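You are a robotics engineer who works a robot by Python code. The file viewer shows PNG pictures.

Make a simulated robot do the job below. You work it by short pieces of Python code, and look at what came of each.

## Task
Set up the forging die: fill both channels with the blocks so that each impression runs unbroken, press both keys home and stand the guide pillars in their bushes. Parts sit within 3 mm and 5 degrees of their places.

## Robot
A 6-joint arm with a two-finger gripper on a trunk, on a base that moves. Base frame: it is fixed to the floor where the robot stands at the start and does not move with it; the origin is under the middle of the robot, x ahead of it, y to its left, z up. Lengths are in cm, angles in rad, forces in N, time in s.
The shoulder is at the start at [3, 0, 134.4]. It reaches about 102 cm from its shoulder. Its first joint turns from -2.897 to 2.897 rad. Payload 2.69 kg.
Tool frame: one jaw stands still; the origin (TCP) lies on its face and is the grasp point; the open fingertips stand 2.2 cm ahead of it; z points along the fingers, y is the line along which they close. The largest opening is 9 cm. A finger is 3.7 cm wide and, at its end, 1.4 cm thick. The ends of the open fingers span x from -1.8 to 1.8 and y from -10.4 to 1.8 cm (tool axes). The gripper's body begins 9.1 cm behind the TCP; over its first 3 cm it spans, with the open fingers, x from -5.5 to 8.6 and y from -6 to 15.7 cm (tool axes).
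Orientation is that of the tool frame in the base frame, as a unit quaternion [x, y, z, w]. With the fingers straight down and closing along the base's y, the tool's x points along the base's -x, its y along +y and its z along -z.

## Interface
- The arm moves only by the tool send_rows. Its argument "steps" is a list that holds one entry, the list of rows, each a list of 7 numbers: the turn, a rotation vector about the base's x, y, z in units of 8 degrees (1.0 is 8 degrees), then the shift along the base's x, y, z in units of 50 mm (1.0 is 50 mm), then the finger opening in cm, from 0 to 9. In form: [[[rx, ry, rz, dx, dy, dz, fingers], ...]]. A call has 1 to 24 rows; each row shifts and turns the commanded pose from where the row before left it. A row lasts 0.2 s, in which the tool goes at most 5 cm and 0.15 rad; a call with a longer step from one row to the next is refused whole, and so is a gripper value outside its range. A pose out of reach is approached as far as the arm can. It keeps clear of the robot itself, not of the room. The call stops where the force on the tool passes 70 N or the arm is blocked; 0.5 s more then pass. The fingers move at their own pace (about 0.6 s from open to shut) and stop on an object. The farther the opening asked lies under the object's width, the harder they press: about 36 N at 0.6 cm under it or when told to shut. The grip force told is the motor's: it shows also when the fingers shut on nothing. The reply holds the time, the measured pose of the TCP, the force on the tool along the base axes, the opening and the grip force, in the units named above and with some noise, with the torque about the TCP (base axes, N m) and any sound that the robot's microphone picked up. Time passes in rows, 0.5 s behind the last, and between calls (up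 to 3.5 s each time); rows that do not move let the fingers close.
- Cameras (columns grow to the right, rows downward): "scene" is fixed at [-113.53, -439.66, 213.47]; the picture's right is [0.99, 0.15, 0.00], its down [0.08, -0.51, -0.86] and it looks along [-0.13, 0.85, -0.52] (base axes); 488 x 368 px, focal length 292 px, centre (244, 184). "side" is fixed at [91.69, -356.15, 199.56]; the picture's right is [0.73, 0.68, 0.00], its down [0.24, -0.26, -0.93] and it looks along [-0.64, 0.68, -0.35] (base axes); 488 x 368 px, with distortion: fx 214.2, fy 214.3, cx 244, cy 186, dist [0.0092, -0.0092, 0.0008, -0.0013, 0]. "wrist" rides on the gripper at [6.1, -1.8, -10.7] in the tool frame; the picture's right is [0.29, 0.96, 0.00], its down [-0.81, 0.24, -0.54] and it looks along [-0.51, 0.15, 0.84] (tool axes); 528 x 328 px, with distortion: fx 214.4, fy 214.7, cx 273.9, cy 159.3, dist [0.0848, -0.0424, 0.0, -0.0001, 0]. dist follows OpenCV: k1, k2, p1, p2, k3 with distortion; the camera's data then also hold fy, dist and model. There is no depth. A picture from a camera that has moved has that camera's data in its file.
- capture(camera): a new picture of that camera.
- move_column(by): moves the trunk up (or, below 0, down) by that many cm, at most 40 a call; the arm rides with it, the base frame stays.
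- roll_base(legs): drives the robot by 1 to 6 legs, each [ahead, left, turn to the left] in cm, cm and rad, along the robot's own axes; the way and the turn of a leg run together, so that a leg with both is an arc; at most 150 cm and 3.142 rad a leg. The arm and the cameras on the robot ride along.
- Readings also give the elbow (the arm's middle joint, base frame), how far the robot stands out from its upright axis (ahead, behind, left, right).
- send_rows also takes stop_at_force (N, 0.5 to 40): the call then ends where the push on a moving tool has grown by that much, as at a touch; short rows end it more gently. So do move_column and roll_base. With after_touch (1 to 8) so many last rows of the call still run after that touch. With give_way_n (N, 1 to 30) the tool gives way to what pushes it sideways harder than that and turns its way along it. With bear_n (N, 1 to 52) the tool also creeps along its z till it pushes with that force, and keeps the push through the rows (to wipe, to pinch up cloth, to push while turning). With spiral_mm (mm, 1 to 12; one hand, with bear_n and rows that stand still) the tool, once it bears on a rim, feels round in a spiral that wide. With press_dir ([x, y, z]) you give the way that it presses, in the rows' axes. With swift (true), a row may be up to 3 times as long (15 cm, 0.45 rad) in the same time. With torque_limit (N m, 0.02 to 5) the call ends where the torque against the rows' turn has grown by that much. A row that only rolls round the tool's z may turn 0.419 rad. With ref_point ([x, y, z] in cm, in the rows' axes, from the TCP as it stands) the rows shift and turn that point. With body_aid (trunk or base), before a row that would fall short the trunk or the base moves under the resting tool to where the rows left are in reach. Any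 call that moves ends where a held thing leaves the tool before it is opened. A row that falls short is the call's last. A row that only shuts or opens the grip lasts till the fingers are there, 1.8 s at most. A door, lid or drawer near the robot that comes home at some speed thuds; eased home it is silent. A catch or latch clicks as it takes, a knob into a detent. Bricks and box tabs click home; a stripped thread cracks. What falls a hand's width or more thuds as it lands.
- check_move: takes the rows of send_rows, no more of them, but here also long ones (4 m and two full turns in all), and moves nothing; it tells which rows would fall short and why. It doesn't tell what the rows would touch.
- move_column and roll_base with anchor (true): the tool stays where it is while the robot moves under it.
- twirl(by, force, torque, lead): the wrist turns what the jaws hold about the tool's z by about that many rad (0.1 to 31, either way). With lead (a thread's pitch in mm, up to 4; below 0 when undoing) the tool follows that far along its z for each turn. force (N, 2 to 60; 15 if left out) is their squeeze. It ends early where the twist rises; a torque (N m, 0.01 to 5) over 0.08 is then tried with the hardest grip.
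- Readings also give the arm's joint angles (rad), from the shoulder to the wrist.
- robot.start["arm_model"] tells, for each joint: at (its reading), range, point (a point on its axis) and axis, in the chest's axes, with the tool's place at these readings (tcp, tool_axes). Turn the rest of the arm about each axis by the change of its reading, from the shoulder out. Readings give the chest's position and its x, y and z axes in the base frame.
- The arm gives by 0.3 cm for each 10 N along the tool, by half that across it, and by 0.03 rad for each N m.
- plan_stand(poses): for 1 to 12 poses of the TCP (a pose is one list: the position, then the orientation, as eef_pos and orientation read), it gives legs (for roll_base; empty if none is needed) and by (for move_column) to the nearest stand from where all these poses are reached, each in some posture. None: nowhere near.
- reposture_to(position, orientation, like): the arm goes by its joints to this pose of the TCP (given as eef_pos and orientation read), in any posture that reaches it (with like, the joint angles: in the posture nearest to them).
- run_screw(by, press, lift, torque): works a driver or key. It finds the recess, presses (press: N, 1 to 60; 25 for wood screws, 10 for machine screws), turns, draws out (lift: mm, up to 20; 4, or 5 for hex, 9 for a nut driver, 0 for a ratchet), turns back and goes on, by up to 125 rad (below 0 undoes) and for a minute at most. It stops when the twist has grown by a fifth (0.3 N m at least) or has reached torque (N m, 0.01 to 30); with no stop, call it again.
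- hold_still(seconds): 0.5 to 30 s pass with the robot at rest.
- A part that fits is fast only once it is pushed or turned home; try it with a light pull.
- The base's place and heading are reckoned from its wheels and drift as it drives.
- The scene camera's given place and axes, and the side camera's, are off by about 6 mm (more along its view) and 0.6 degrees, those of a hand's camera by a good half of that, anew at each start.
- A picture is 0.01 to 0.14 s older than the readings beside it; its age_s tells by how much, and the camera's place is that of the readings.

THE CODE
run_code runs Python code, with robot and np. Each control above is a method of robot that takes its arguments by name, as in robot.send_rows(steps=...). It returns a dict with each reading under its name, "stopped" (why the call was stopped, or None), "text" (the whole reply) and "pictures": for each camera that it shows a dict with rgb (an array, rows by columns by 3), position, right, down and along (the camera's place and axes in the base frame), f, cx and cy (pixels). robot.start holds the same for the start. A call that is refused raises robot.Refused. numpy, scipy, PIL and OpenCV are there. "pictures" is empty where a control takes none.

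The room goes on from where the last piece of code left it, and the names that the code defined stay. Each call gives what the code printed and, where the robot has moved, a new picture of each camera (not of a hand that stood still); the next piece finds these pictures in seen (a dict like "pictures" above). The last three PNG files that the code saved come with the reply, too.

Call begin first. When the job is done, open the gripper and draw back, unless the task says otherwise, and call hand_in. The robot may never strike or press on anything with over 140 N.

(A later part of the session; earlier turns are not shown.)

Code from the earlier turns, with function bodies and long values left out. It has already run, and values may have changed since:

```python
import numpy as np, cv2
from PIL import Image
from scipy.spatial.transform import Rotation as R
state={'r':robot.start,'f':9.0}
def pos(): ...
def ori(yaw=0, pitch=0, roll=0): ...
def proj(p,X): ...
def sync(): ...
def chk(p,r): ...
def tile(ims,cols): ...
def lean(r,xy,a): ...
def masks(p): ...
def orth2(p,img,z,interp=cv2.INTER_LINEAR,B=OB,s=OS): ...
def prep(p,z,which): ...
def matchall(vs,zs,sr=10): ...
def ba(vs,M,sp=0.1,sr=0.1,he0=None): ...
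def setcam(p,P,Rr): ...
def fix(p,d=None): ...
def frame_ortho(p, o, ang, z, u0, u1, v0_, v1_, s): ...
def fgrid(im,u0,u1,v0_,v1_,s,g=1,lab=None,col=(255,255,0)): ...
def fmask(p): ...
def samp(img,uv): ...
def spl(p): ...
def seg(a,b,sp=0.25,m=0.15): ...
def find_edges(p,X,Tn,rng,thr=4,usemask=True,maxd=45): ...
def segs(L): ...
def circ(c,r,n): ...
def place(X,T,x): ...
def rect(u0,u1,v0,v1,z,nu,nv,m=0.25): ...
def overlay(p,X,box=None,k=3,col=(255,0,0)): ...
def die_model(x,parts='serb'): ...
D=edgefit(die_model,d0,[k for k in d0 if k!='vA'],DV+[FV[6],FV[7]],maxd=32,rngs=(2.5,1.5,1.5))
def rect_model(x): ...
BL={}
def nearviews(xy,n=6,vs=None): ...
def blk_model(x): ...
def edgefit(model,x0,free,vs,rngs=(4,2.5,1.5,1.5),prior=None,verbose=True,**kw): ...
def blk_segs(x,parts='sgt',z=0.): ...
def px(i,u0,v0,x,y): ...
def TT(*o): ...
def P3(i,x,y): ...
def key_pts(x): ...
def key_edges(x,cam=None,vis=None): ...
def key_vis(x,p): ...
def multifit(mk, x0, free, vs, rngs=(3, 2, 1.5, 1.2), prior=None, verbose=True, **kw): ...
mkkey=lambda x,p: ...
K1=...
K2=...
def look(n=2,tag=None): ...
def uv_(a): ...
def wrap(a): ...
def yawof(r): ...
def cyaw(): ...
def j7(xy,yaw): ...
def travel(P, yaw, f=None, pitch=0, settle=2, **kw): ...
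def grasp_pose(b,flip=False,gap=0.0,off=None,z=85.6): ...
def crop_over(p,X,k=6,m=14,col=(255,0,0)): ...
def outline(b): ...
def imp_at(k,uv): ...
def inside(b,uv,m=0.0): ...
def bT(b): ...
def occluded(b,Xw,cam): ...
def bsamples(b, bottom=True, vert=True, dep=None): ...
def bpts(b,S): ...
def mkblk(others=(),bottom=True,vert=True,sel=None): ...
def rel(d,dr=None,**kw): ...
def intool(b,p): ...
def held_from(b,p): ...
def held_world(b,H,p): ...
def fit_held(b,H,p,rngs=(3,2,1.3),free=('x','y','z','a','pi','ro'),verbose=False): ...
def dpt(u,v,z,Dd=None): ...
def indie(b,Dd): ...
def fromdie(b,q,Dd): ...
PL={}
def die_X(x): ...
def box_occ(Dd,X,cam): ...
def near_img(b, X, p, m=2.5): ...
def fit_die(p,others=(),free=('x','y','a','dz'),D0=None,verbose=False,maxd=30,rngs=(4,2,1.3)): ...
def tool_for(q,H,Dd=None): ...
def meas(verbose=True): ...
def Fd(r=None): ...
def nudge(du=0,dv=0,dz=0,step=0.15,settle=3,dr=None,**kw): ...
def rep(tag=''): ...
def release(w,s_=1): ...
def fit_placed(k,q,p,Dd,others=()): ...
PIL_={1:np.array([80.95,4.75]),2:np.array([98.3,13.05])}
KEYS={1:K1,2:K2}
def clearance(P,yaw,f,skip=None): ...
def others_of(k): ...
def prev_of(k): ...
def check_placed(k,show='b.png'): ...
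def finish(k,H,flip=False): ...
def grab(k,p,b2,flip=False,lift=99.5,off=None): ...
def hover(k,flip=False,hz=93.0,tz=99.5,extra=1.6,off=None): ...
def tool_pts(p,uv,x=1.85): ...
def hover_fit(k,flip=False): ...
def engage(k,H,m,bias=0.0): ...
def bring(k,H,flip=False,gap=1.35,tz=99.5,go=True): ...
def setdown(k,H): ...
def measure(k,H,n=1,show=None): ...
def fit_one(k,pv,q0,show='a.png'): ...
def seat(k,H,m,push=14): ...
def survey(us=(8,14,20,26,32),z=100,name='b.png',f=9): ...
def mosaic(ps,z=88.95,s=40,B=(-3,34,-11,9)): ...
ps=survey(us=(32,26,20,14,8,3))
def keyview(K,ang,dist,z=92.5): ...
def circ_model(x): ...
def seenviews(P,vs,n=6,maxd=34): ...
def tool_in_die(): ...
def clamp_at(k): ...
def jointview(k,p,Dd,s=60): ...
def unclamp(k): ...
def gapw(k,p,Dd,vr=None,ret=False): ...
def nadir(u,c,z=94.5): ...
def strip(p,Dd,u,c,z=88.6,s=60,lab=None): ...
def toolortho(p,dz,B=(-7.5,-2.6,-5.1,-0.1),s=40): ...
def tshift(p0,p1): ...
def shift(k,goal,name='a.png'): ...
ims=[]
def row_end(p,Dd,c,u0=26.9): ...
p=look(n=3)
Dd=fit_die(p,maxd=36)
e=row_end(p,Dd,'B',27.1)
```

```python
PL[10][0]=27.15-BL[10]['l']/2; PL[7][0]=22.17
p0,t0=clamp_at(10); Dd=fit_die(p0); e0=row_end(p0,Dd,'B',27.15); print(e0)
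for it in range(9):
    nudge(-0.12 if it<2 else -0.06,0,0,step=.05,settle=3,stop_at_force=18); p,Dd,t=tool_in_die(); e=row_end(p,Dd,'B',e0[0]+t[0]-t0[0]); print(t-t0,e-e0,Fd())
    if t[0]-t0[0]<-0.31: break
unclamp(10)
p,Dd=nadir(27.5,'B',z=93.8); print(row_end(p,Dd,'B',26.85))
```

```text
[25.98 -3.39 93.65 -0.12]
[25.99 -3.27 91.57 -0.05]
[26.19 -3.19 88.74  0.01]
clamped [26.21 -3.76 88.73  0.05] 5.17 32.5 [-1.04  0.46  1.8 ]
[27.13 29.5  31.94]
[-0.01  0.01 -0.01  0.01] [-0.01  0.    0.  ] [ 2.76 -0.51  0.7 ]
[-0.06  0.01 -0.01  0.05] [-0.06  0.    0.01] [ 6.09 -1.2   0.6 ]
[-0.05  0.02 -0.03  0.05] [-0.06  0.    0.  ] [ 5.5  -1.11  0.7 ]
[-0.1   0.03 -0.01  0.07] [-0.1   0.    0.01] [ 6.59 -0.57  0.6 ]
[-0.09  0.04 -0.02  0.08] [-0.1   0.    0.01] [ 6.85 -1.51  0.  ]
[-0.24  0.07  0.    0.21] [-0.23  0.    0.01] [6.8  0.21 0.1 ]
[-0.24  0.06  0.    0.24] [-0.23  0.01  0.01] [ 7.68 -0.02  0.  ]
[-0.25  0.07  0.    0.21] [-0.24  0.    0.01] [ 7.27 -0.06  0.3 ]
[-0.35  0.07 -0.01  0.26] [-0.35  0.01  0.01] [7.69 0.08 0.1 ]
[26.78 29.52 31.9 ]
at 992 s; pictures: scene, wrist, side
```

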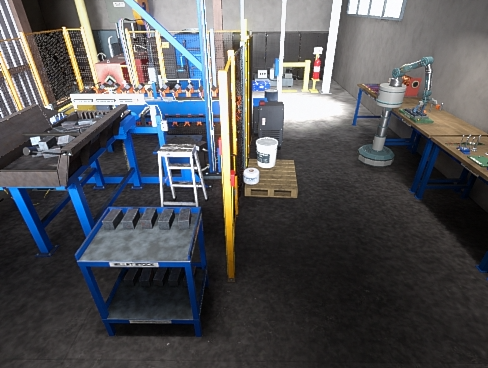

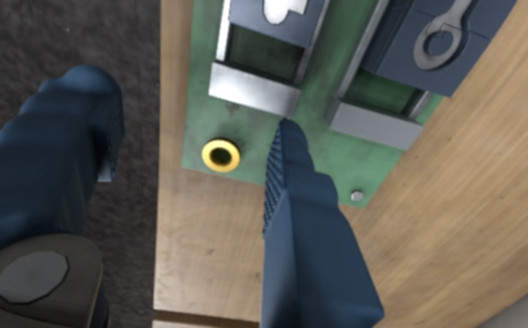

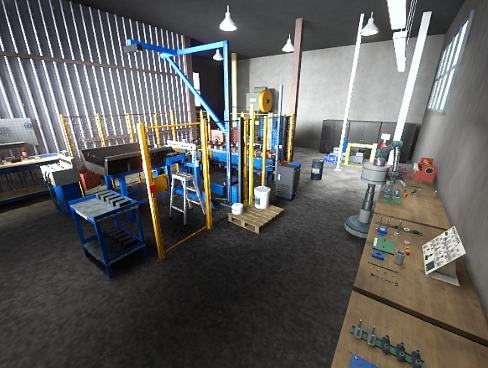

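```python
print(state['cp'], state['f'], cyaw())
print(PL)
```

```text
[ 53.19 -36.34  93.8 ] 8 -81.62980882709239
{3: array([ 1.63,  4.07, 88.95,  0.  ]), 12: array([ 5.08,  4.08, 88.95,  0.42]), 1: array([ 8.48,  4.11, 88.95, -0.05]), 6: array([11.78,  4.02, 88.95, -0.03]), 13: array([15.12,  4.14, 88.95,  0.38]), 16: array([18.4 ,  4.15, 88.95,  0.32]), 5: array([21.67,  4.13, 88.95,  0.26]), 15: array([ 1.77, -6.33, 88.95,  0.54]), 8: array([ 4.98, -6.38, 88.95,  0.57]), 14: array([ 8.3 , -6.32, 88.95,  0.69]), 4: array([11.54, -6.32, 88.95,  0.78]), 11: array([14.91, -6.29, 88.95,  0.87]), 2: array([18.39, -6.28, 88.95,  0.09]), 7: array([22.17, -6.28, 88.95,  0.36]), 10: array([25.58, -6.31, 88.95,  0.3 ]), 9: array([24.99,  4.12, 88.95, -0.13])}
at 992 s; pictures: none, as the robot has not moved
```

```python
PL[7][0]=21.81; PL[10][0]=25.2
print(BL[7],BL[10])
p0,t0=clamp_at(7)
print(t0,Fd())
```

```text
{'x': 61.37158998365249, 'y': 40.621870239314205, 'a': 109.4305943269912, 'l': 3.6081191912801294, 'w': 5.23, 'z': 85.92266816045158, 'gv': -1.5, 'gw': 0.8379945169686328, 'gd': 0.78, 'tv': 0.5, 'tw': 1.1384758575672458, 'tl': 0.7912662020225187, 'c': 'B', 'i': 6, '_cnt': {('sgt', 0): 16, ('sgt', 1): 16, ('sgt', 2): 3, ('sgt', 3): 16, ('sgt', 4): 3, ('sgt', 5): 3, ('sgt', 6): 3, ('sgt', 7): 11, ('sgt', 8): 6, ('sgt', 9): 3, ('sgt', 10): 3, ('sgt', 11): 5}, '_med': 0.30352141553115053, '_n': 805, 'k': 7} {'x': 89.91404693736386, 'y': 43.107361873108914, 'a': -104.57841164430253, 'l': 3.1461355386745873, 'w': 5.23, 'z': 85.93273700071067, 'gv': 0.5, 'gw': 1.321044069117985, 'gd': 0.78, 'tv': 0, 'tw': -0.02, 'tl': 0.8, 'c': 'B', 'i': 7, '_cnt': {('sgt', 0): 13, ('sgt', 1): 13, ('sgt', 2): 11, ('sgt', 3): 6, ('sgt', 4): 3, ('sgt', 5): 3, ('sgt', 6): 5, ('sgt', 7):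 23}, '_med': 0.18469831438101958, '_n': 542, 'k': 10}
[21.81 -3.37 93.7  -0.19]
[22.25 -3.27 91.52 -0.18]
[22.19 -3.13 88.6  -0.23]
clamped [22.2  -3.7  88.74 -0.13] 5.15 32.0 [0.02 1.51 0.2 ]
[22.2  -3.7  88.74 -0.13] [0.02 1.51 0.2 ]
at 999 s; pictures: scene, wrist, side
```

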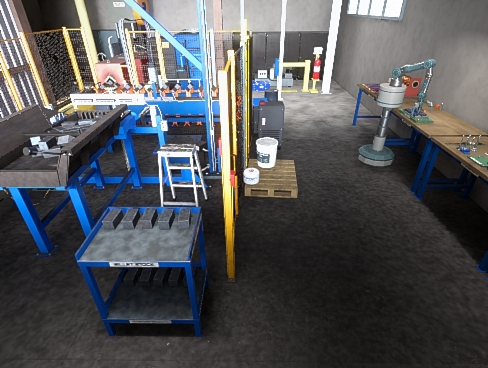

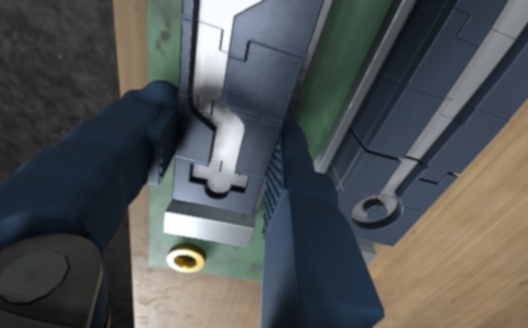

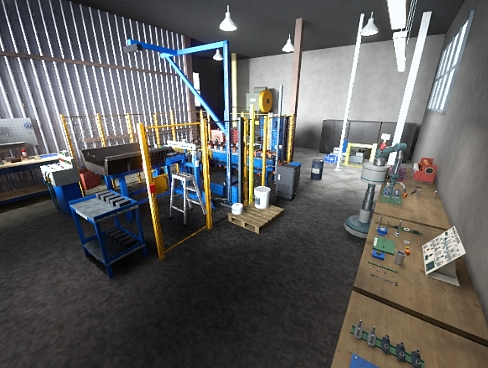

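```python
for i,du in enumerate([0.1,0.06,0.06,0.05,0.05,0.05]):
    nudge(du,0,0,step=.05,settle=3)
    p,Dd,t=tool_in_die(); print(i,t,t[0]-t0[0],Fd())
    if t[0]-t0[0]>0.11: break
```

```text
0 [22.24 -3.68 88.71 -0.23] 0.0337137164092276 [-0.29 -2.69  1.2 ]
1 [22.22 -3.69 88.74 -0.2 ] 0.015600324361152218 [-2.65 -2.24  1.2 ]
2 [22.27 -3.67 88.75 -0.24] 0.065041186223322 [-2.58 -1.04  2.  ]
3 [22.46 -3.68 88.71 -0.35] 0.25695233395695993 [-2.65 -0.12 -0.3 ]
at 1004 s; pictures: scene, wrist, side
```

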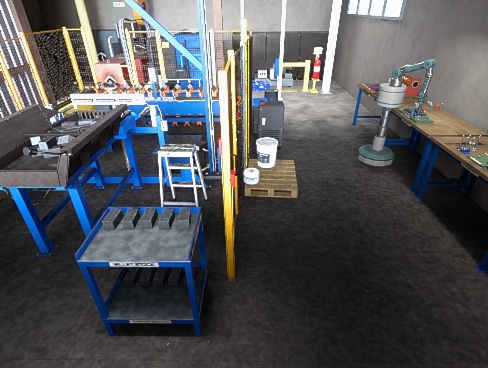

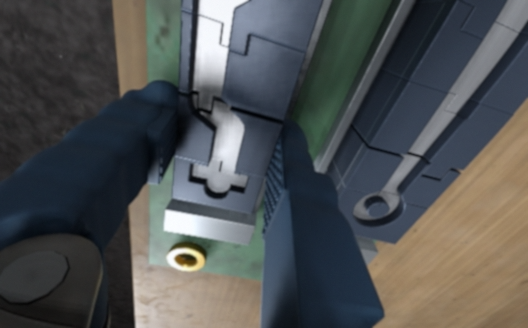

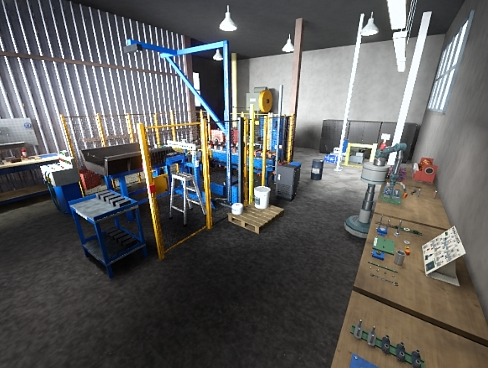

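```python
for i,du in enumerate([-0.1,-0.06,-0.04,-0.03,-0.03,-0.03,-0.03]):
    nudge(du,0,0,step=.05,settle=3)
    p,Dd,t=tool_in_die(); print(i,t,t[0]-t0[0],Fd())
    if t[0]-t0[0]<0.17: break
```

```text
0 [22.49 -3.66 88.67 -0.28] 0.2860010351773923 [1.94 0.83 0.9 ]
1 [22.31 -3.71 88.71 -0.25] 0.10247468812442406 [ 1.96 -1.1   0.9 ]
at 1006 s; pictures: scene, wrist, side
```

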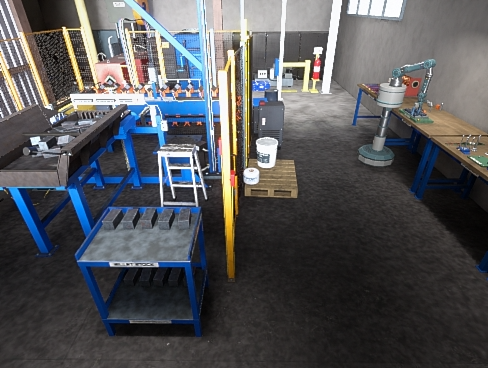

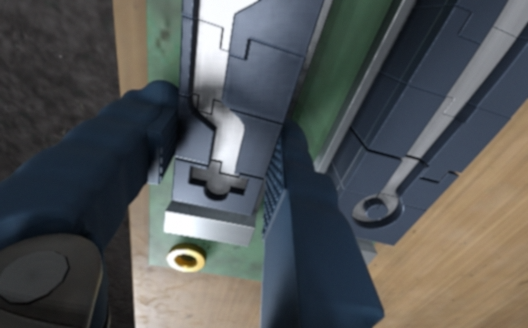

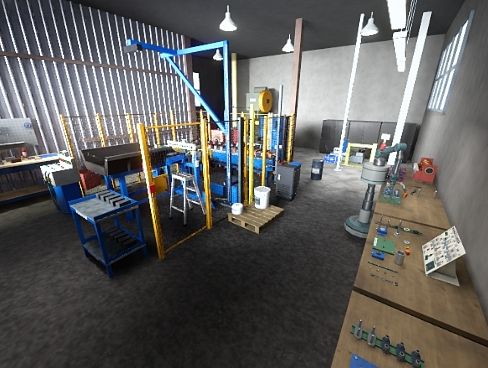

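```python
unclamp(7)
p,Dd=nadir(27.5,'B',z=93.8); print(row_end(p,Dd,'B',26.95))
print(K1,K2,KEYS,PIL_)
```

```text
[27.03 29.52 31.91]
{'x': 68.32695299954041, 'y': -9.654380272694114, 'a': -15.637788669513593, 'w': 5.0043260624658155, 't': 2.4134639527732675, 'z': 87.50779678212366, 'zb': 81.9, 'b0': 0.9967229932284345, 'b1': 1.2501893485221394, 'wb': 4.94277049759655, '_med': 0.19908233077166515, '_n': 672} {'x': 97.6133880013811, 'y': 22.46038560700243, 'a': 13.189156677844666, 'w': 5.020276914218367, 't': 2.464966914493275, 'z': 87.50065814996441, 'zb': 81.9, 'b0': 0.8892662767500644, 'b1': 1.1629122483063494, 'wb': 5.007393759940873, '_med': 0.15075419303729834, '_n': 287} {1: {'x': 68.32695299954041, 'y': -9.654380272694114, 'a': -15.637788669513593, 'w': 5.0043260624658155, 't': 2.4134639527732675, 'z': 87.50779678212366, 'zb': 81.9, 'b0': 0.9967229932284345, 'b1': 1.2501893485221394, 'wb': 4.94277049759655, '_med': 0.19908233077166515, '_n': 672}, 2: {'x': 97.6133880013811, 'y': 22.46038560700243, 'a': 13.189156677844666, 'w': 5.020276914218367, 't': 2.464966914493275, 'z': 87.50065814996441, 'zb': 81.9, 'b0': 0.8892662767500644, 'b1': 1.1629122483063494, 'wb': 5.007393759940873, '_med': 0.15075419303729834, '_n': 287}} {1: array([80.85,  4.82]), 2: array([98.2 , 13.12])}
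at 1010 s; pictures: scene, wrist, side
```

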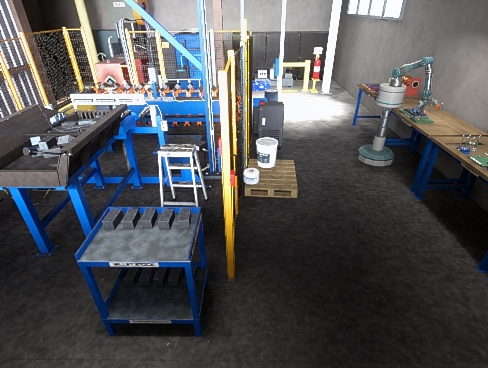

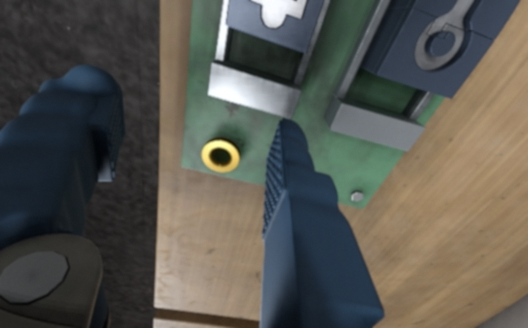

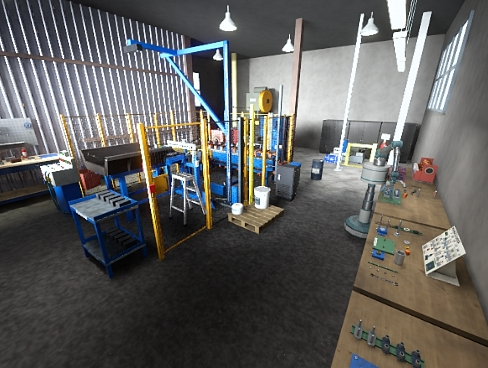

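```python
ims=[strip(p,Dd,27.5,'B',z=85,lab='B floor'),strip(p,Dd,27.5,'B',z=88.95,lab='B top')]
p2,Dd2=nadir(22.0,'B',z=93.8); ims.append(strip(p2,Dd2,21.7,'B',z=88.9,lab='B 2|7|10'))
p3,Dd3=nadir(28.0,'A',z=93.8); ims.append(strip(p3,Dd3,27.5,'A',z=85,lab='A floor')); print(row_end(p3,Dd3,'A',26.95))
from PIL import Image
W=np.vstack([np.hstack([np.asarray(i) for i in ims[:2]]),np.hstack([np.asarray(i) for i in ims[2:]])]); Image.fromarray(W).save('ends.png')
```

```text
[26.95 29.52 31.9 ]
at 1013 s; pictures: scene, wrist, side, ends.png
```

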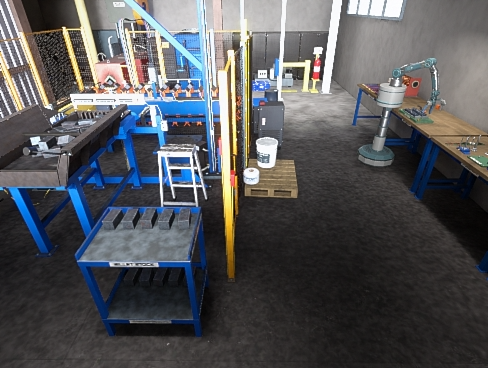

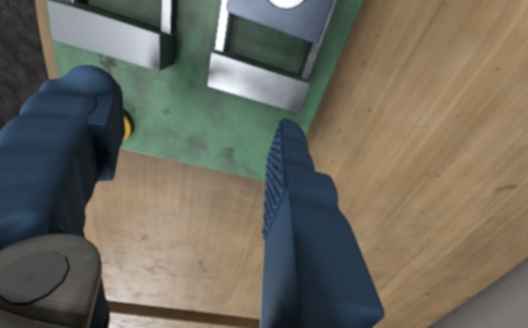

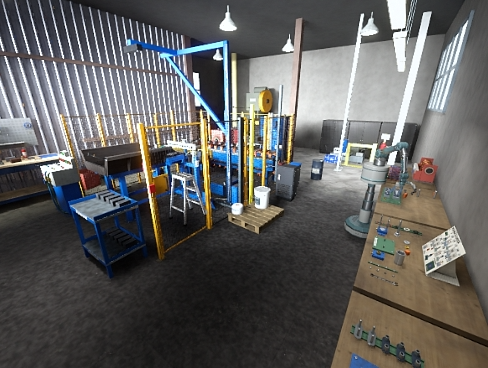

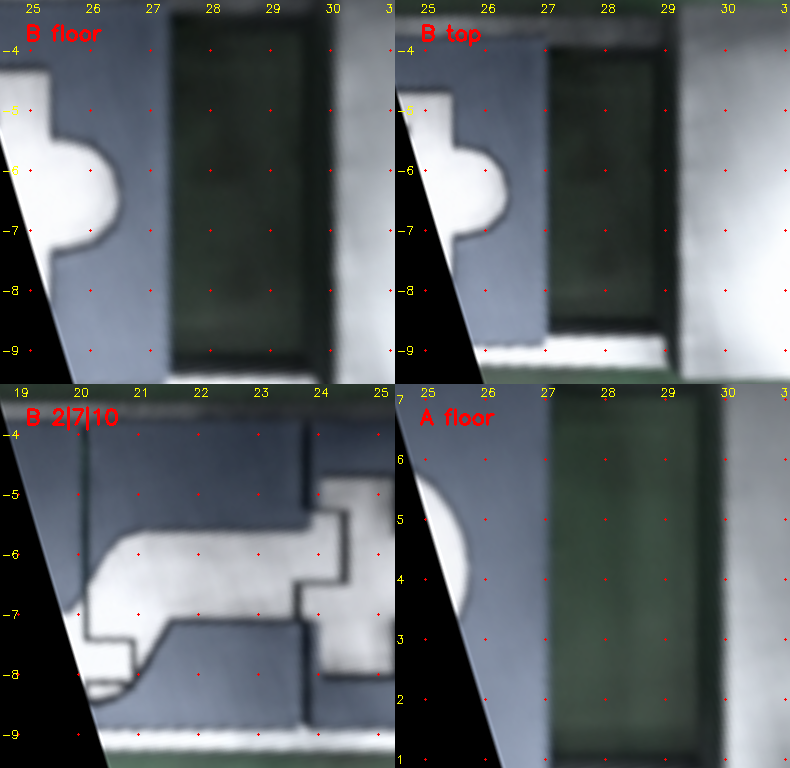

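```python
c=state['cp']; travel([c[0],c[1],97],cyaw(),settle=0)
K=KEYS[1]; U,V=uv_(K['a'])
Pk=np.array([K['x'],K['y'],0])+U*0.75+V*(2.5+0.4)
print(Pk,clearance(Pk+[0,0,87.3],K['a'],6.4,skip='K1'))
travel([Pk[0],Pk[1],97],K['a'],f=6.5)
p=look(n=3); Kf=multifit(mkkey,K,['x','y','a'],[p])
travel([Pk[0],Pk[1],92],K['a'],f=6.5)
p2=look(n=3); Kf2=multifit(mkkey,Kf,['x','y','a'],[p2])
X=mkkey(Kf2,p2)(Kf2)[0]; uv=proj(p2,X); print(uv.min(0),uv.max(0))
```

```text
[69.83 -7.06  0.  ] [(11.9, 'P1'), (26.8, 'wall'), (30.5, 'P2')]
{'x': 68.4, 'y': -9.76, 'a': -15.47, '_med': 0.14, '_n': 70}
{'x': 68.42, 'y': -9.77, 'a': -15.28, '_med': 0.17, '_n': 71}
[194.89  66.7 ] [269.43 127.89]
at 1017 s; pictures: scene, wrist, side
```

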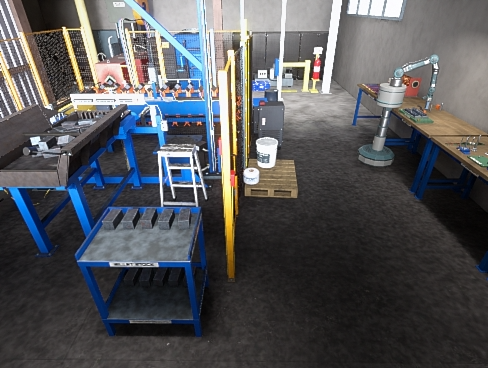

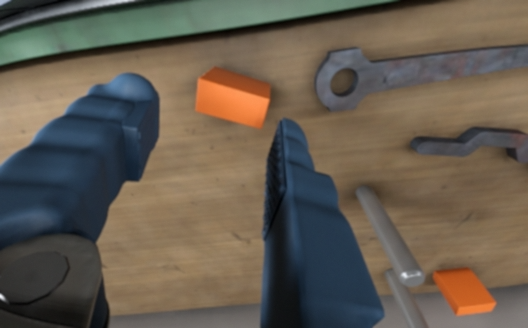

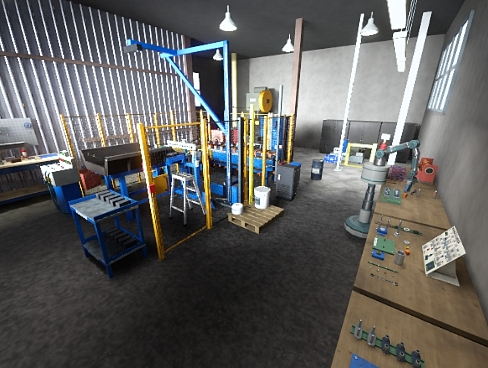

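```python
def key_in_tool(p,K):
    U,V=uv_(K['a']); d=np.array([K['x'],K['y'],K['z']])-p['TP']; return np.array([d@U,d@V,d[2],wrap(K['a']-yawof(p['TR']))])
def pick_key(K):
    U,V=uv_(K['a']); C=np.array([K['x'],K['y'],0])
    travel(C+U*.75+V*(2.5+.4)+[0,0,90.3],K['a'],f=6.4)
    p=look(n=2); K2_=multifit(mkkey,K,['x','y','a'],[p],rngs=(2,1.5,1.2)); print(key_in_tool(p,K2_))
    K=K2_; U,V=uv_(K['a']); C=np.array([K['x'],K['y'],0])
    tgt=C+U*.75+V*(2.5+.4)+[0,0,87.3]
    r=rel(tgt-p['TP'],step=.7,settle=2,stop_at_force=5); assert not r['stopped']
    p=look(n=2); print(key_in_tool(p,K))
    tgt=C+U*.75+V*(2.5+.08)+[0,0,87.3]; d=tgt-p['TP']; d[2]=0
    rel(d,step=.2,settle=2,stop_at_force=5)
    state['f']=5.35; rel([0,0,0],settle=2); state['f']=4.1; r=rel([0,0,0],settle=4)
    print(r['width'],r['grip_force'],r['force'] if 'force' in r else r.keys())
    p=look(n=2); print(key_in_tool(p,K)); return K,p
Kp,p=pick_key(Kf2)
```

```text
{'x': 68.42, 'y': -9.7, 'a': -15.17, '_med': 0.18, '_n': 70}
[-0.64 -3.1  -3.1   0.26]
pos [69.93 -7.17 87.14] err [-0.03  0.23  0.15] rerr [ 0.36  0.07 -0.12] F [-0.9, 0.6, -0.6] T [0.0, -0.02, 0.0] w 6.49 g 0.0 stop None
[-0.82 -2.95  0.35  0.21]
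pos [69.76 -7.38 87.12] err [-0.04  0.35  0.13] rerr [ 0.36  0.07 -0.12] F [0.9, -0.5, 0.4] T [0.01, -0.01, 0.01] w 6.49 g 0.1 stop None
pos [69.74 -7.36 87.09] err [-0.06  0.37  0.1 ] rerr [ 0.36  0.07 -0.12] F [-0.2, 0.3, 0.3] T [0.03, 0.0, -0.04] w 5.37 g 0.1 stop None
pos [69.74 -7.38 87.08] err [-0.06  0.35  0.09] rerr [ 0.11 -0.02 -0.23] F [0.5, -0.5, 0.4] T [-0.03, -0.02, 0.02] w 4.94 g 31.8 stop None
4.94 31.8 dict_keys(['stopped', 'text', 'time', 'eef_pos', 'orientation', 'ft_force', 'mean force', 'wrist_torque', 'width', 'grip_force', 'joint angles', 'elbow', "joints allow a turn about the tool's z of", 'trunk travel left (down, up)', 'robot x, y, heading', 'stands out', 'chest position', 'chest axes', 'pictures'])
[-0.68 -2.59  0.38  0.3 ]
at 1024 s; pictures: scene, wrist, side
```

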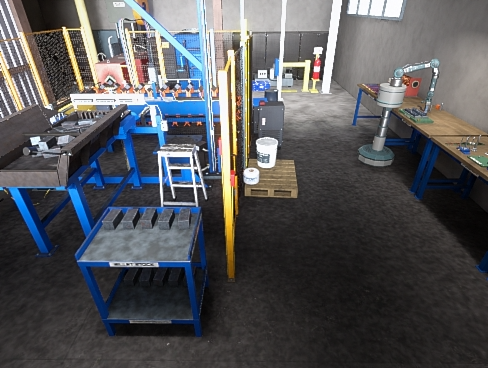

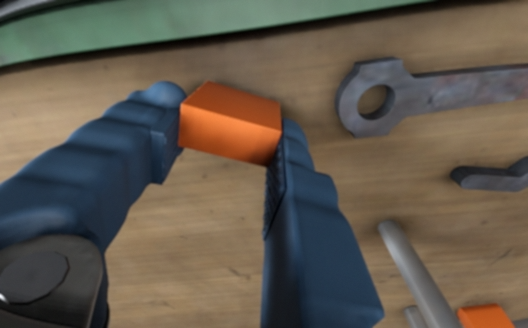

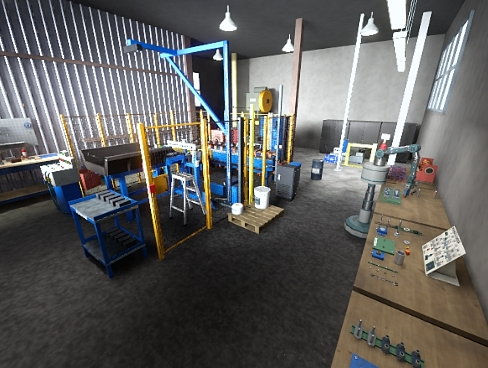

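```python
rel([0,0,2],step=.7,settle=1); r=rel([0,0,7.5],step=2,settle=2); print(r['mean force'])
gk=np.array([-0.68,-2.5,0.38])
travel(dpt(28.25-gk[0],4.08-gk[1],96.5),D['a'])
p,Dd,t=tool_in_die(); print(t)
def key_now(p,gk,free=('x','y','a')):
    a=yawof(p['TR']); U,V=uv_(a); c=p['TP']+U*gk[0]+V*gk[1]
    K=dict(KEYS[1]); K.update(x=c[0],y=c[1],a=a,z=p['TP'][2]+gk[2],zb=p['TP'][2]+gk[2]-5.6)
    K=multifit(mkkey,K,list(free),[p],rngs=(3,2,1.5,1.2)); return K
Kn=key_now(p,gk); print(key_in_tool(p,Kn))
Image.fromarray(overlay(p,mkkey(Kn,p)(Kn)[0],(120,30,360,230),4)).save('k.png')
```

```text
pos [69.89 -7.43 89.15] err [0.09 0.3  0.16] rerr [ 0.34 -0.05 -0.23] F [-0.3, 0.4, -4.6] T [0.12, -0.12, 0.03] w 4.94 g 32.0 stop None
pos [69.78 -7.32 96.69] err [-0.02  0.41  0.2 ] rerr [ 0.34 -0.05 -0.23] F [-0.7, 0.8, -6.5] T [0.1, -0.08, 0.0] w 4.94 g 32.3 stop None
[0.02, 0.29, -4.46]
[28.57  6.59 96.65 -0.34]
{'x': 60.99, 'y': -30.55, 'a': -81.79, '_med': 0.16, '_n': 39}
[-0.66 -2.51  0.38 -0.05]
at 1029 s; pictures: scene, wrist, side, k.png
```

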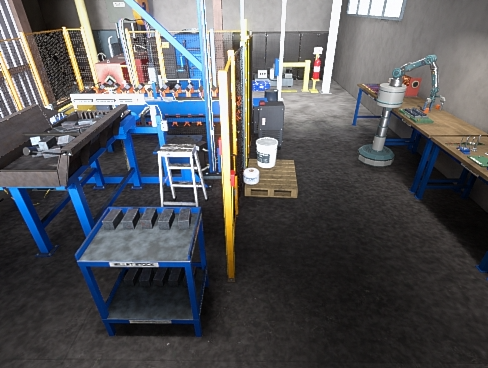

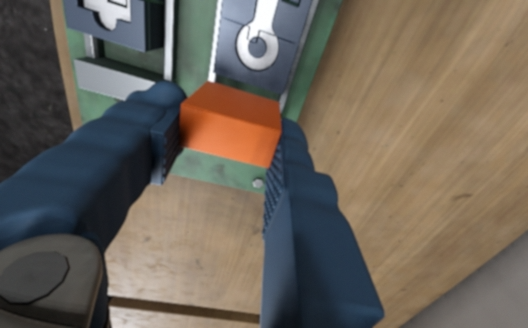

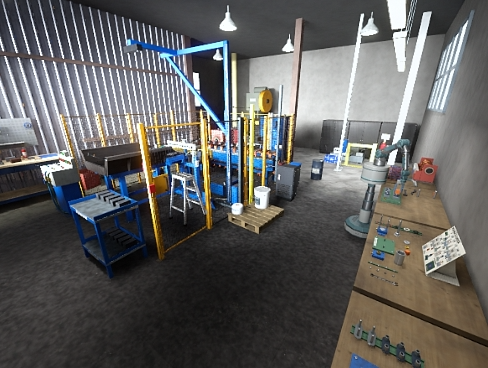

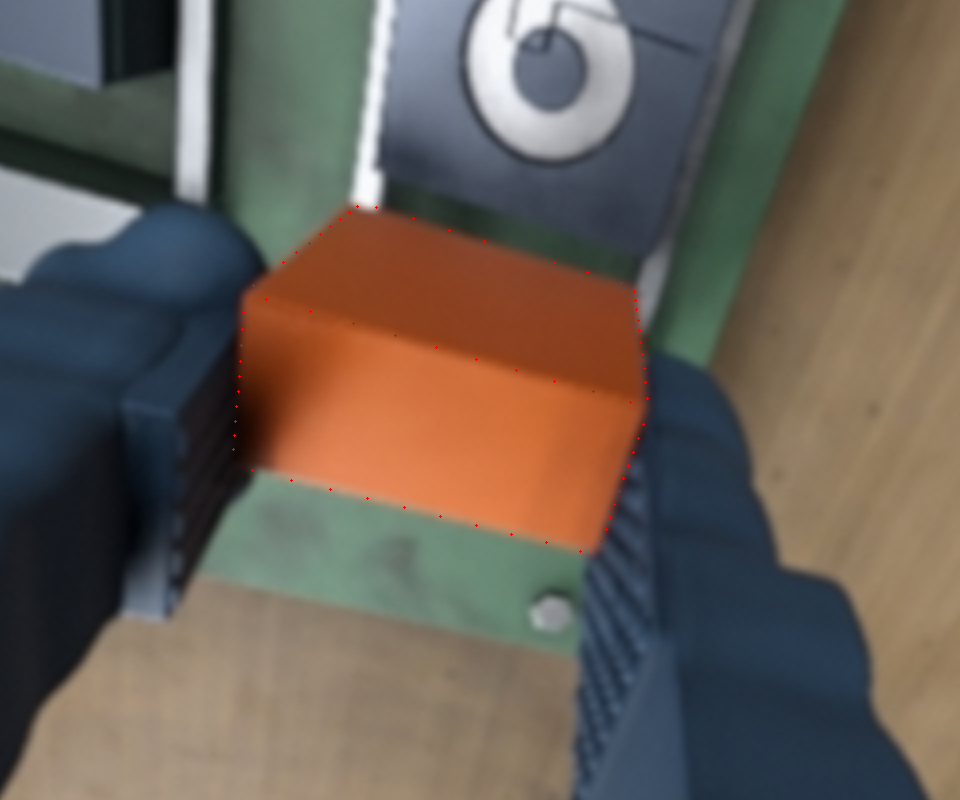

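```python
def end_edge(p,Dd,c,u0):
    vc=D['v'+c]
    mdl=lambda x: place(*segs([((x['u'],vc-2.2,88.95+Dd['dz']),(x['u'],vc+2.2,88.95+Dd['dz']),24,0)]),Dd)
    return edgefit(mdl,dict(u=u0),['u'],[p],rngs=(4,1.5),verbose=False)['u']
print(Dd['x'],Dd['y'],Dd['a'],Dd['dz'],end_edge(p,Dd,'A',26.95),end_edge(p,Dd,'B',27.03))
print(indie(p['TP'],D) if False else '', (p['TP']-dpt(0,0,0))@uv_(D['a'])[0], (pos()-dpt(0,0,0))@uv_(D['a'])[0])
```

```text
52.78056403244249 -3.5745025138128197 -81.40201753373377 0.01847043332409796 26.97644026898376 27.063345043468967
 28.5681415427381 28.61893633859773
at 1029 s; pictures: none, as the robot has not moved
```

```python
gk=np.array([-0.66,-2.5,0.38])
def key_to(uk,vk,zfoot,t,step=.5,saf=6,turn=True):
    tt=np.array([uk-gk[0],vk-gk[1],zfoot+5.6-gk[2]]); d=tt-t[:3]
    r=nudge(*d,step=step,settle=2,dr=R.from_euler('z',-t[3],degrees=True) if turn and abs(t[3])>.25 else None,stop_at_force=saf)
    p,Dd,t=tool_in_die(); print('key u,v,foot',(t[:3]+gk-[0,0,5.6]).round(2),'ang',t[3].round(2),'F',Fd(),r['stopped'])
    return p,Dd,t
p,Dd,t=key_to(28.3,4.07,89.6,t)
p,Dd,t=key_to(28.3,4.07,88.1,t)
```

```text
key u,v,foot [28.43  4.1  89.56] ang 0.03 F [ 0.24 -0.44 -5.5 ] None
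key u,v,foot [28.35  3.93 88.12] ang 0.06 F [ 0.11  0.08 -4.8 ] None
at 1032 s; pictures: scene, wrist, side
```

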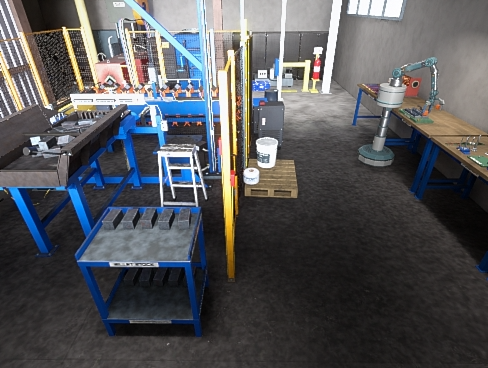

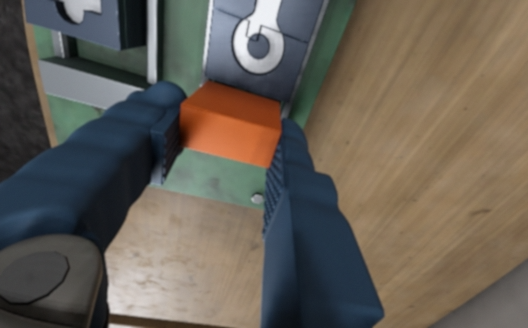

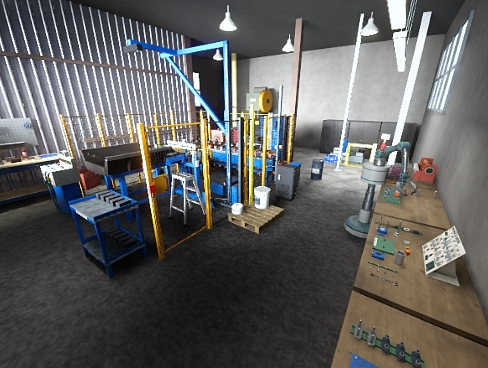

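```python
p,Dd,t=key_to(28.26,4.05,87.0,t,step=.3)
p,Dd,t=key_to(28.26,4.06,86.3,t,step=.3)
```

```text
key u,v,foot [28.21  4.06 87.  ] ang 0.07 F [ 0.78  0.49 -5.8 ] None
key u,v,foot [28.24  4.15 86.32] ang 0.1 F [-0.19 -0.58 -6.2 ] None
at 1034 s; pictures: scene, wrist, side
```

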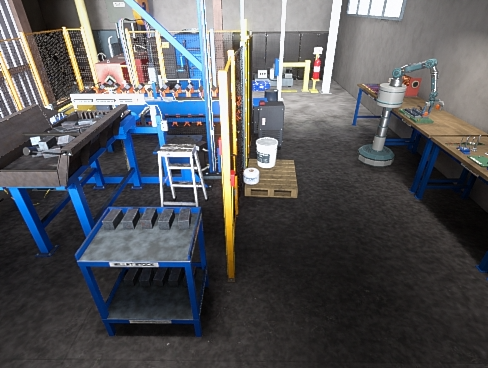

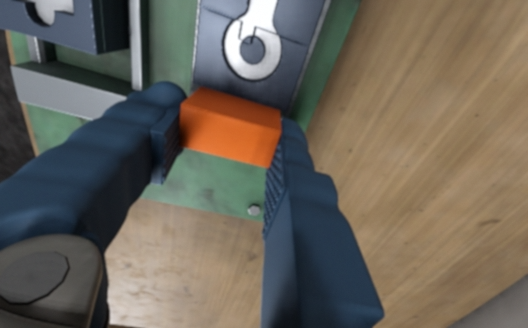

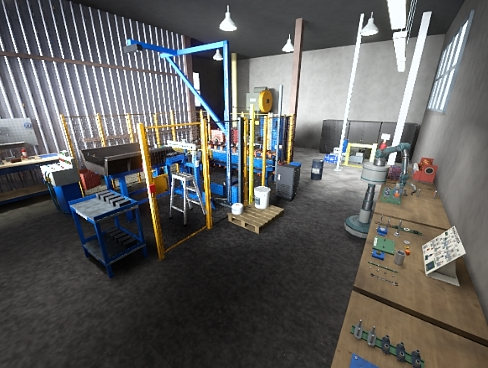

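```python
p,Dd,t=key_to(28.25,4.10,85.7,t,step=.2)
for i in range(5):
    r=nudge(0,0,-0.2,step=.1,settle=3)
    F=Fd(); print(pos()[2].round(2),F,r['width'])
    if F[2]>6: break
p,Dd,t=tool_in_die(); print((t[:3]+gk-[0,0,5.6]).round(2))
```

```text
key u,v,foot [28.22  4.07 85.73] ang 0.41 F [-0.35  0.36 -4.7 ] None
90.81 [-0.38 -0.55 -5.5 ] 4.94
90.6 [-0.35  1.06 -5.3 ] 4.94
90.31 [-0.37 -0.45 -5.7 ] 4.94
90.15 [-0.09 -0.59 -5.  ] 4.94
['heard: snap']
90.15 [ 0.81 -0.02  0.7 ] 4.94
[28.21  4.13 84.9 ]
at 1041 s; pictures: scene, wrist, side
```

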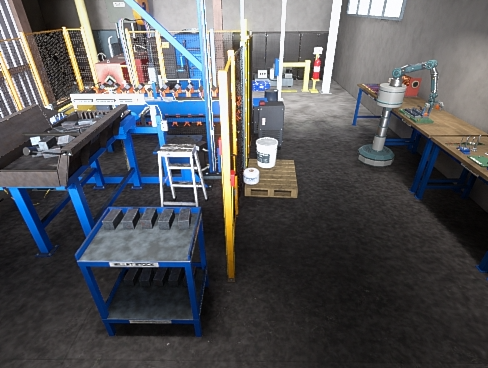

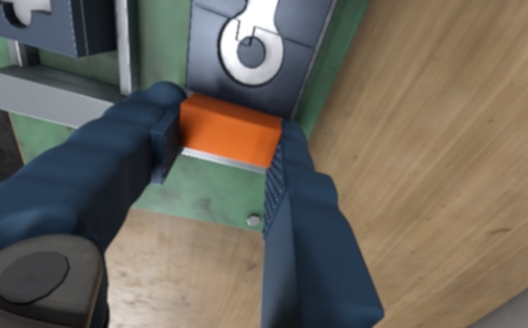

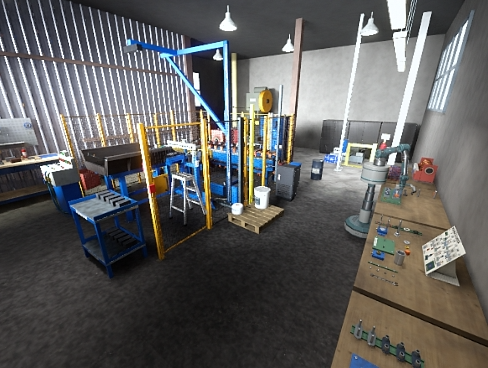

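```python
print(r['text'])
for i in range(4):
    r=nudge(0,0,-0.15,step=.1,settle=3); F=Fd(); print('push',pos()[2].round(2),F)
    if F[2]>12: break
for i in range(8):
    r=nudge(0,0,0.15,step=.1,settle=3); F=Fd(); print('pull',pos()[2].round(2),F)
    if F[2]<-8 or pos()[2]>90.55: break
```

```text
time: 1041.0
eef_pos: [63.68, -31.19, 90.15]
orientation: [0.652, 0.759, 0.0, 0.001]
ft_force: [0.1, -0.8, 0.7]
mean force: [0.23, 0.23, 1.76]
wrist_torque: [-0.11, -0.07, -0.03]
width: 4.94
grip_force: 31.7
joint angles: [0.777, 1.101, 0.0, 1.775, 0.003, 0.26, 0.637]
elbow: [53.39, -21.53, 149.34]
joints allow a turn about the tool's z of: [2.269, -3.665]
trunk travel left (down, up): [-41.3, 12.7]
robot x, y, heading: [23.27, 5.42, -0.003]
stands out: [57.0, 27.0, 27.0, 42.4]
chest position: [23.88, 5.0, 134.3]
chest axes: [[1.0, -0.0022, -0.0027], [0.0022, 1.0, 0.0022], [0.0027, -0.0022, 1.0]]
heard: snap
push 90.15 [-2.59  0.28  8.2 ]
push 90.15 [-1.71 -3.39  9.7 ]
push 90.15 [-2.49 -1.15 12.5 ]
pull 90.14 [-1.92 -0.02  9.4 ]
pull 90.15 [2.63 0.02 3.6 ]
pull 90.15 [2.74 0.1  1.8 ]
pull 90.15 [ 0.01  0.1  -4.9 ]
pull 90.15 [ 3.33  1.33 -7.6 ]
pull 90.15 [  0.7    1.31 -15.6 ]
at 1051 s; pictures: scene, wrist, side
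```

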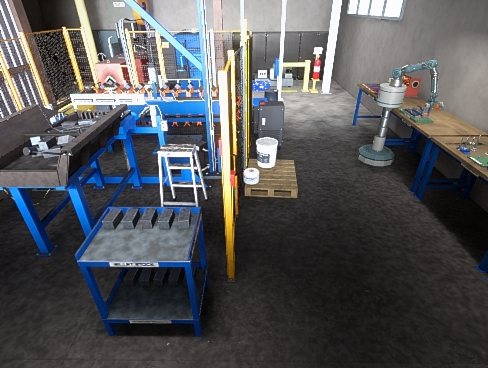

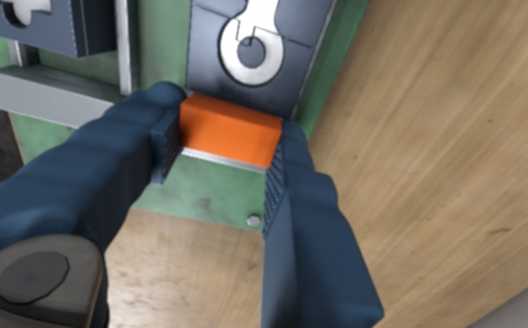

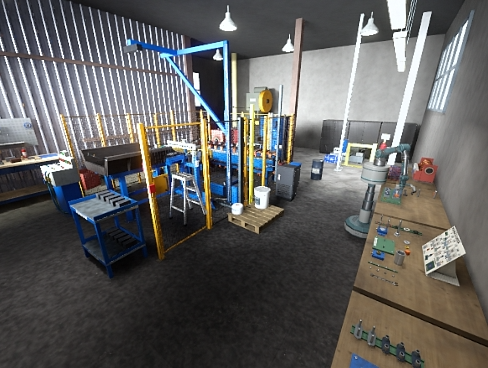

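```python
nudge(0,0,-0.45,step=.15,settle=3); print(Fd())
state['f']=6.2; nudge(settle=3); nudge(0,0.35,0,step=.35,settle=1); nudge(0,0,5,step=1.5,settle=1); sync()
p,Dd,t=tool_in_die()
K=dict(KEYS[1]); c=dpt(28.22,4.1,0,Dd); K.update(x=c[0],y=c[1],a=Dd['a'],z=90.55,zb=84.95)
K1f=K; K=KEYS[2]
for a in (K['a'],K['a']+180):
    U,V=uv_(a); P=np.array([K['x'],K['y'],87.2])+U*.75+V*2.9
    print(a,P,np.linalg.norm(P[:2]-[26.6,5.2]),j7(P,a),clearance(P,a,6.4,skip='K2'),chk(P,ori(a))['text'])
```

```text
[-0.69  0.1  -0.4 ]
13.189156677844666 [97.68 25.46 87.2 ] 73.91146844801445 2.8816876091438655 [(-0.1, 'wall'), (2.5, 'P2'), (19.5, 'P1')] every row is in reach
193.18915667784466 [97.54 19.47 87.2 ] 72.3649376793236 -181.6385294374832 [(-2.9, 'wall'), (2.6, 'P2'), (18.1, 'P1')] would fall short: row 1 (row 1: joint 6 at its end (1 is at the shoulder); short by 2.4 cm and 0.07 rad; no clear posture reaches the last pose from here; it does with the base 7.1 cm ahead and 7.1 to the left; it does with the tool turned by [0.227, -0.14, 0.0] rad about the base axes; with body_aid the robot looks for a place from which the rows are in reach)
at 1056 s; pictures: scene, wrist, side
```

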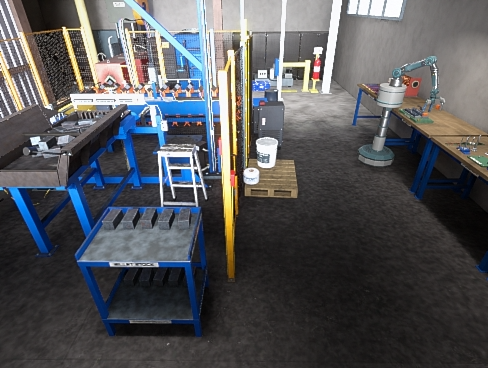

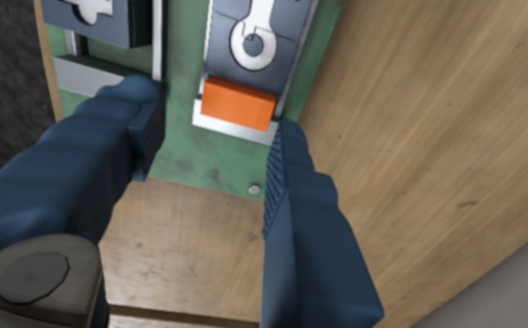

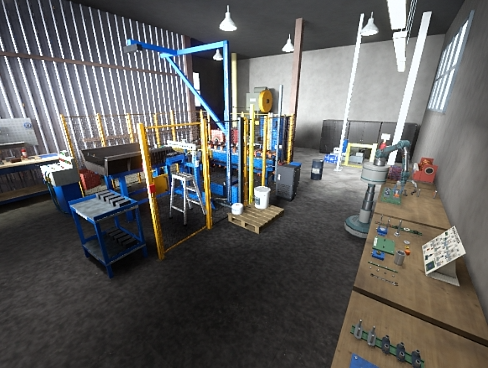

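```python
c=state['cp']; travel([c[0],c[1],101],cyaw(),settle=0)
travel([78,0,101],-30,f=6.4,settle=0)
travel([92,24.5,99],KEYS[2]['a'],f=6.4)
p=look(n=3); K2f=multifit(mkkey,KEYS[2],['x','y','a'],[p]); pK2a=p
```

```text
{'x': 97.63, 'y': 22.31, 'a': 12.79, '_med': 0.09, '_n': 71}
at 1062 s; pictures: scene, wrist, side
```

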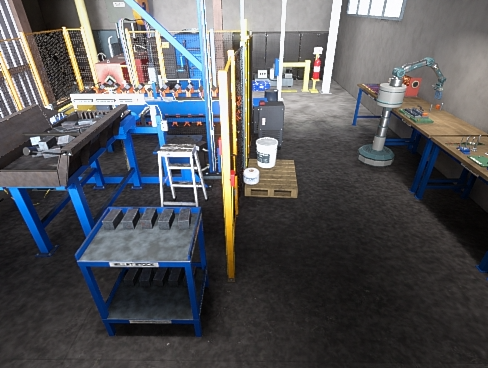

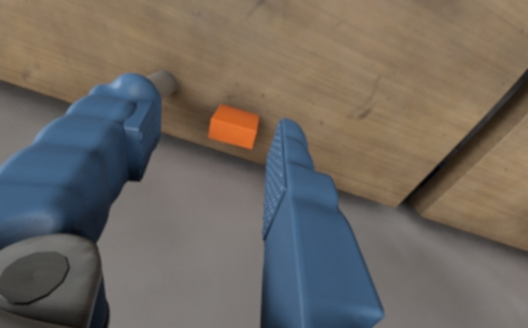

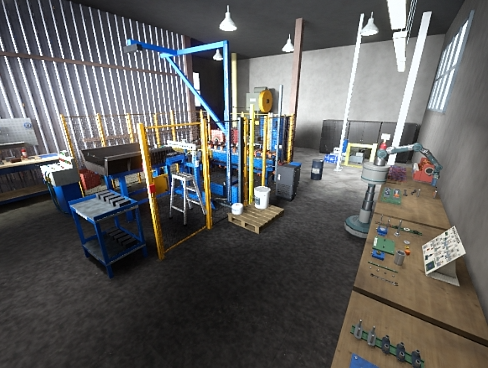

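```python
K=K2f; U,V=uv_(K['a']); C=np.array([K['x'],K['y'],0])
tgt=C+U*.72+V*2.9+[0,0,97]
r=rel(tgt-state['cp'],step=.5,settle=2,stop_at_force=8); print(r['stopped'])
r=rel([0,0,-4],step=.5,settle=2,stop_at_force=8); print(r['stopped'])
p=look(n=3); K2f=multifit(mkkey,K2f,['x','y','a'],[p]); print(key_in_tool(p,K2f))
```

```text
pos [97.78 25.08 96.78] err [ 0.09 -0.21 -0.22] rerr [-0.13  0.1  -0.22] F [-1.4, -0.4, -0.5] T [-0.01, 0.02, 0.02] w 6.41 g 0.0 stop None
None
pos [97.89 25.16 92.94] err [ 0.2  -0.13 -0.06] rerr [-0.13  0.1  -0.22] F [-0.3, -0.4, 0.4] T [0.01, -0.04, 0.02] w 6.41 g 0.0 stop None
None
{'x': 97.69, 'y': 22.4, 'a': 12.73, '_med': 0.12, '_n': 69}
[-0.82 -2.65 -5.43 -0.25]
at 1068 s; pictures: scene, wrist, side
```

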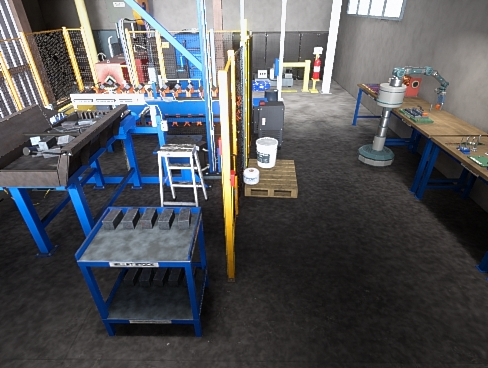

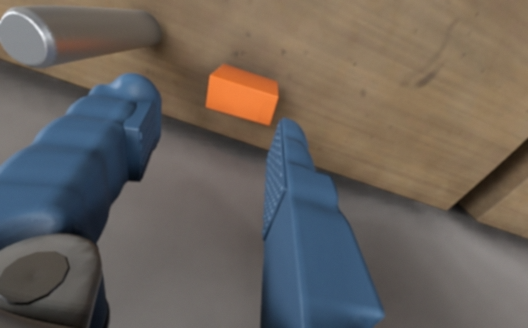

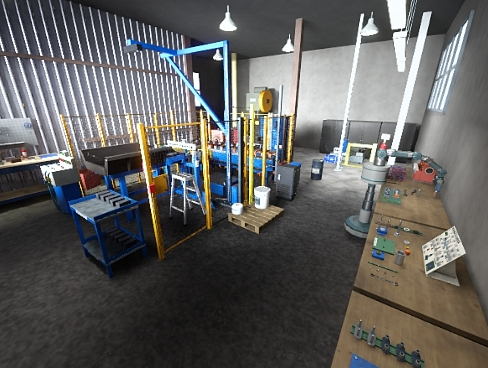

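```python
pP2a=p
Kp,p=pick_key(K2f); gk2=key_in_tool(p,Kp)
```

```text
{'x': 97.67, 'y': 22.38, 'a': 12.86, '_med': 0.23, '_n': 68}
[-0.85 -2.74 -2.74  0.33]
pos [97.79 25.45 87.38] err [ 0.14 -0.08  0.02] rerr [-0.11 -0.01 -0.21] F [0.3, 0.8, -0.6] T [-0.01, 0.0, 0.01] w 6.41 g 0.0 stop None
[-0.84 -2.97  0.1   0.28]
pos [97.83 25.07 87.19] err [ 0.18 -0.06 -0.17] rerr [-0.11 -0.01 -0.1 ] F [-0.1, 0.8, 0.0] T [0.04, 0.01, 0.02] w 6.41 g 0.0 stop None
pos [97.88 25.08 87.18] err [ 0.23 -0.05 -0.18] rerr [-0.13  0.1  -0.1 ] F [-0.5, 1.5, -0.7] T [0.0, 0.03, -0.02] w 5.41 g 0.1 stop None
pos [97.82 25.05 87.18] err [ 0.17 -0.08 -0.18] rerr [-0.08 -0.35 -0.21] F [0.8, -0.2, -0.3] T [0.02, 0.03, 0.02] w 4.96 g 30.8 stop None
4.96 30.8 dict_keys(['stopped', 'text', 'time', 'eef_pos', 'orientation', 'ft_force', 'mean force', 'wrist_torque', 'width', 'grip_force', 'joint angles', 'elbow', "joints allow a turn about the tool's z of", 'trunk travel left (down, up)', 'robot x, y, heading', 'stands out', 'chest position', 'chest axes', 'pictures'])
[-0.69 -2.54  0.19  0.29]
at 1075 s; pictures: scene, wrist, side
```

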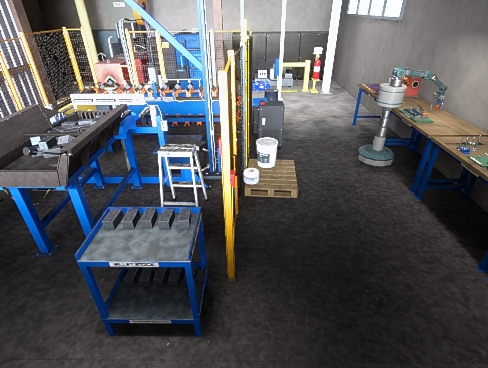

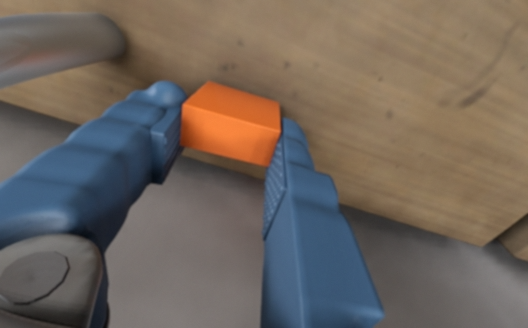

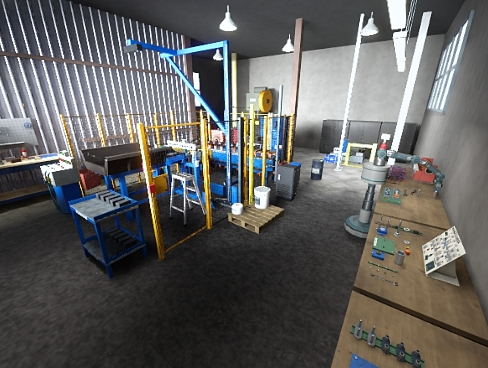

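```python
pP2b=p
rel([0,0,2],step=.7,settle=1); r=rel([-1,0,12.5],step=2,settle=1); print(r['mean force'])
travel([85,15,101.5],0,settle=0)
travel([68,-20,101.5],-55,settle=0)
gk=np.array([-0.69,-2.5,0.25])
travel(dpt(28.3-gk[0],-6.35-gk[1],99),D['a'],settle=0)
travel(dpt(28.3-gk[0],-6.35-gk[1],96.5),D['a'])
p,Dd,t=tool_in_die(); print(t)
Kn=key_now(p,gk,free=('x','y','a')); print(key_in_tool(p,Kn))
print(end_edge(p,Dd,'B',27.03))
Image.fromarray(overlay(p,mkkey(Kn,p)(Kn)[0],(120,30,360,230),4)).save('k.png')
```

```text
pos [97.71 24.88 89.32] err [ 0.06 -0.25 -0.04] rerr [-0.1  -0.13 -0.21] F [0.0, 0.3, -5.2] T [0.1, 0.02, -0.01] w 4.96 g 30.5 stop None
pos [ 96.63  24.72 101.81] err [-0.02 -0.41 -0.05] rerr [-0.1  -0.13 -0.21] F [-0.3, 0.5, -5.7] T [0.12, 0.0, 0.03] w 4.96 g 30.8 stop None
Traceback (most recent call last):
  File "code107", line 2, in <module>
    rel([0,0,2],step=.7,settle=1); r=rel([-1,0,12.5],step=2,settle=1); print(r['mean force'])
                                                                             ~^^^^^^^^^^^^^^
KeyError: 'mean force'
at 1078 s; pictures: scene, wrist, side
```

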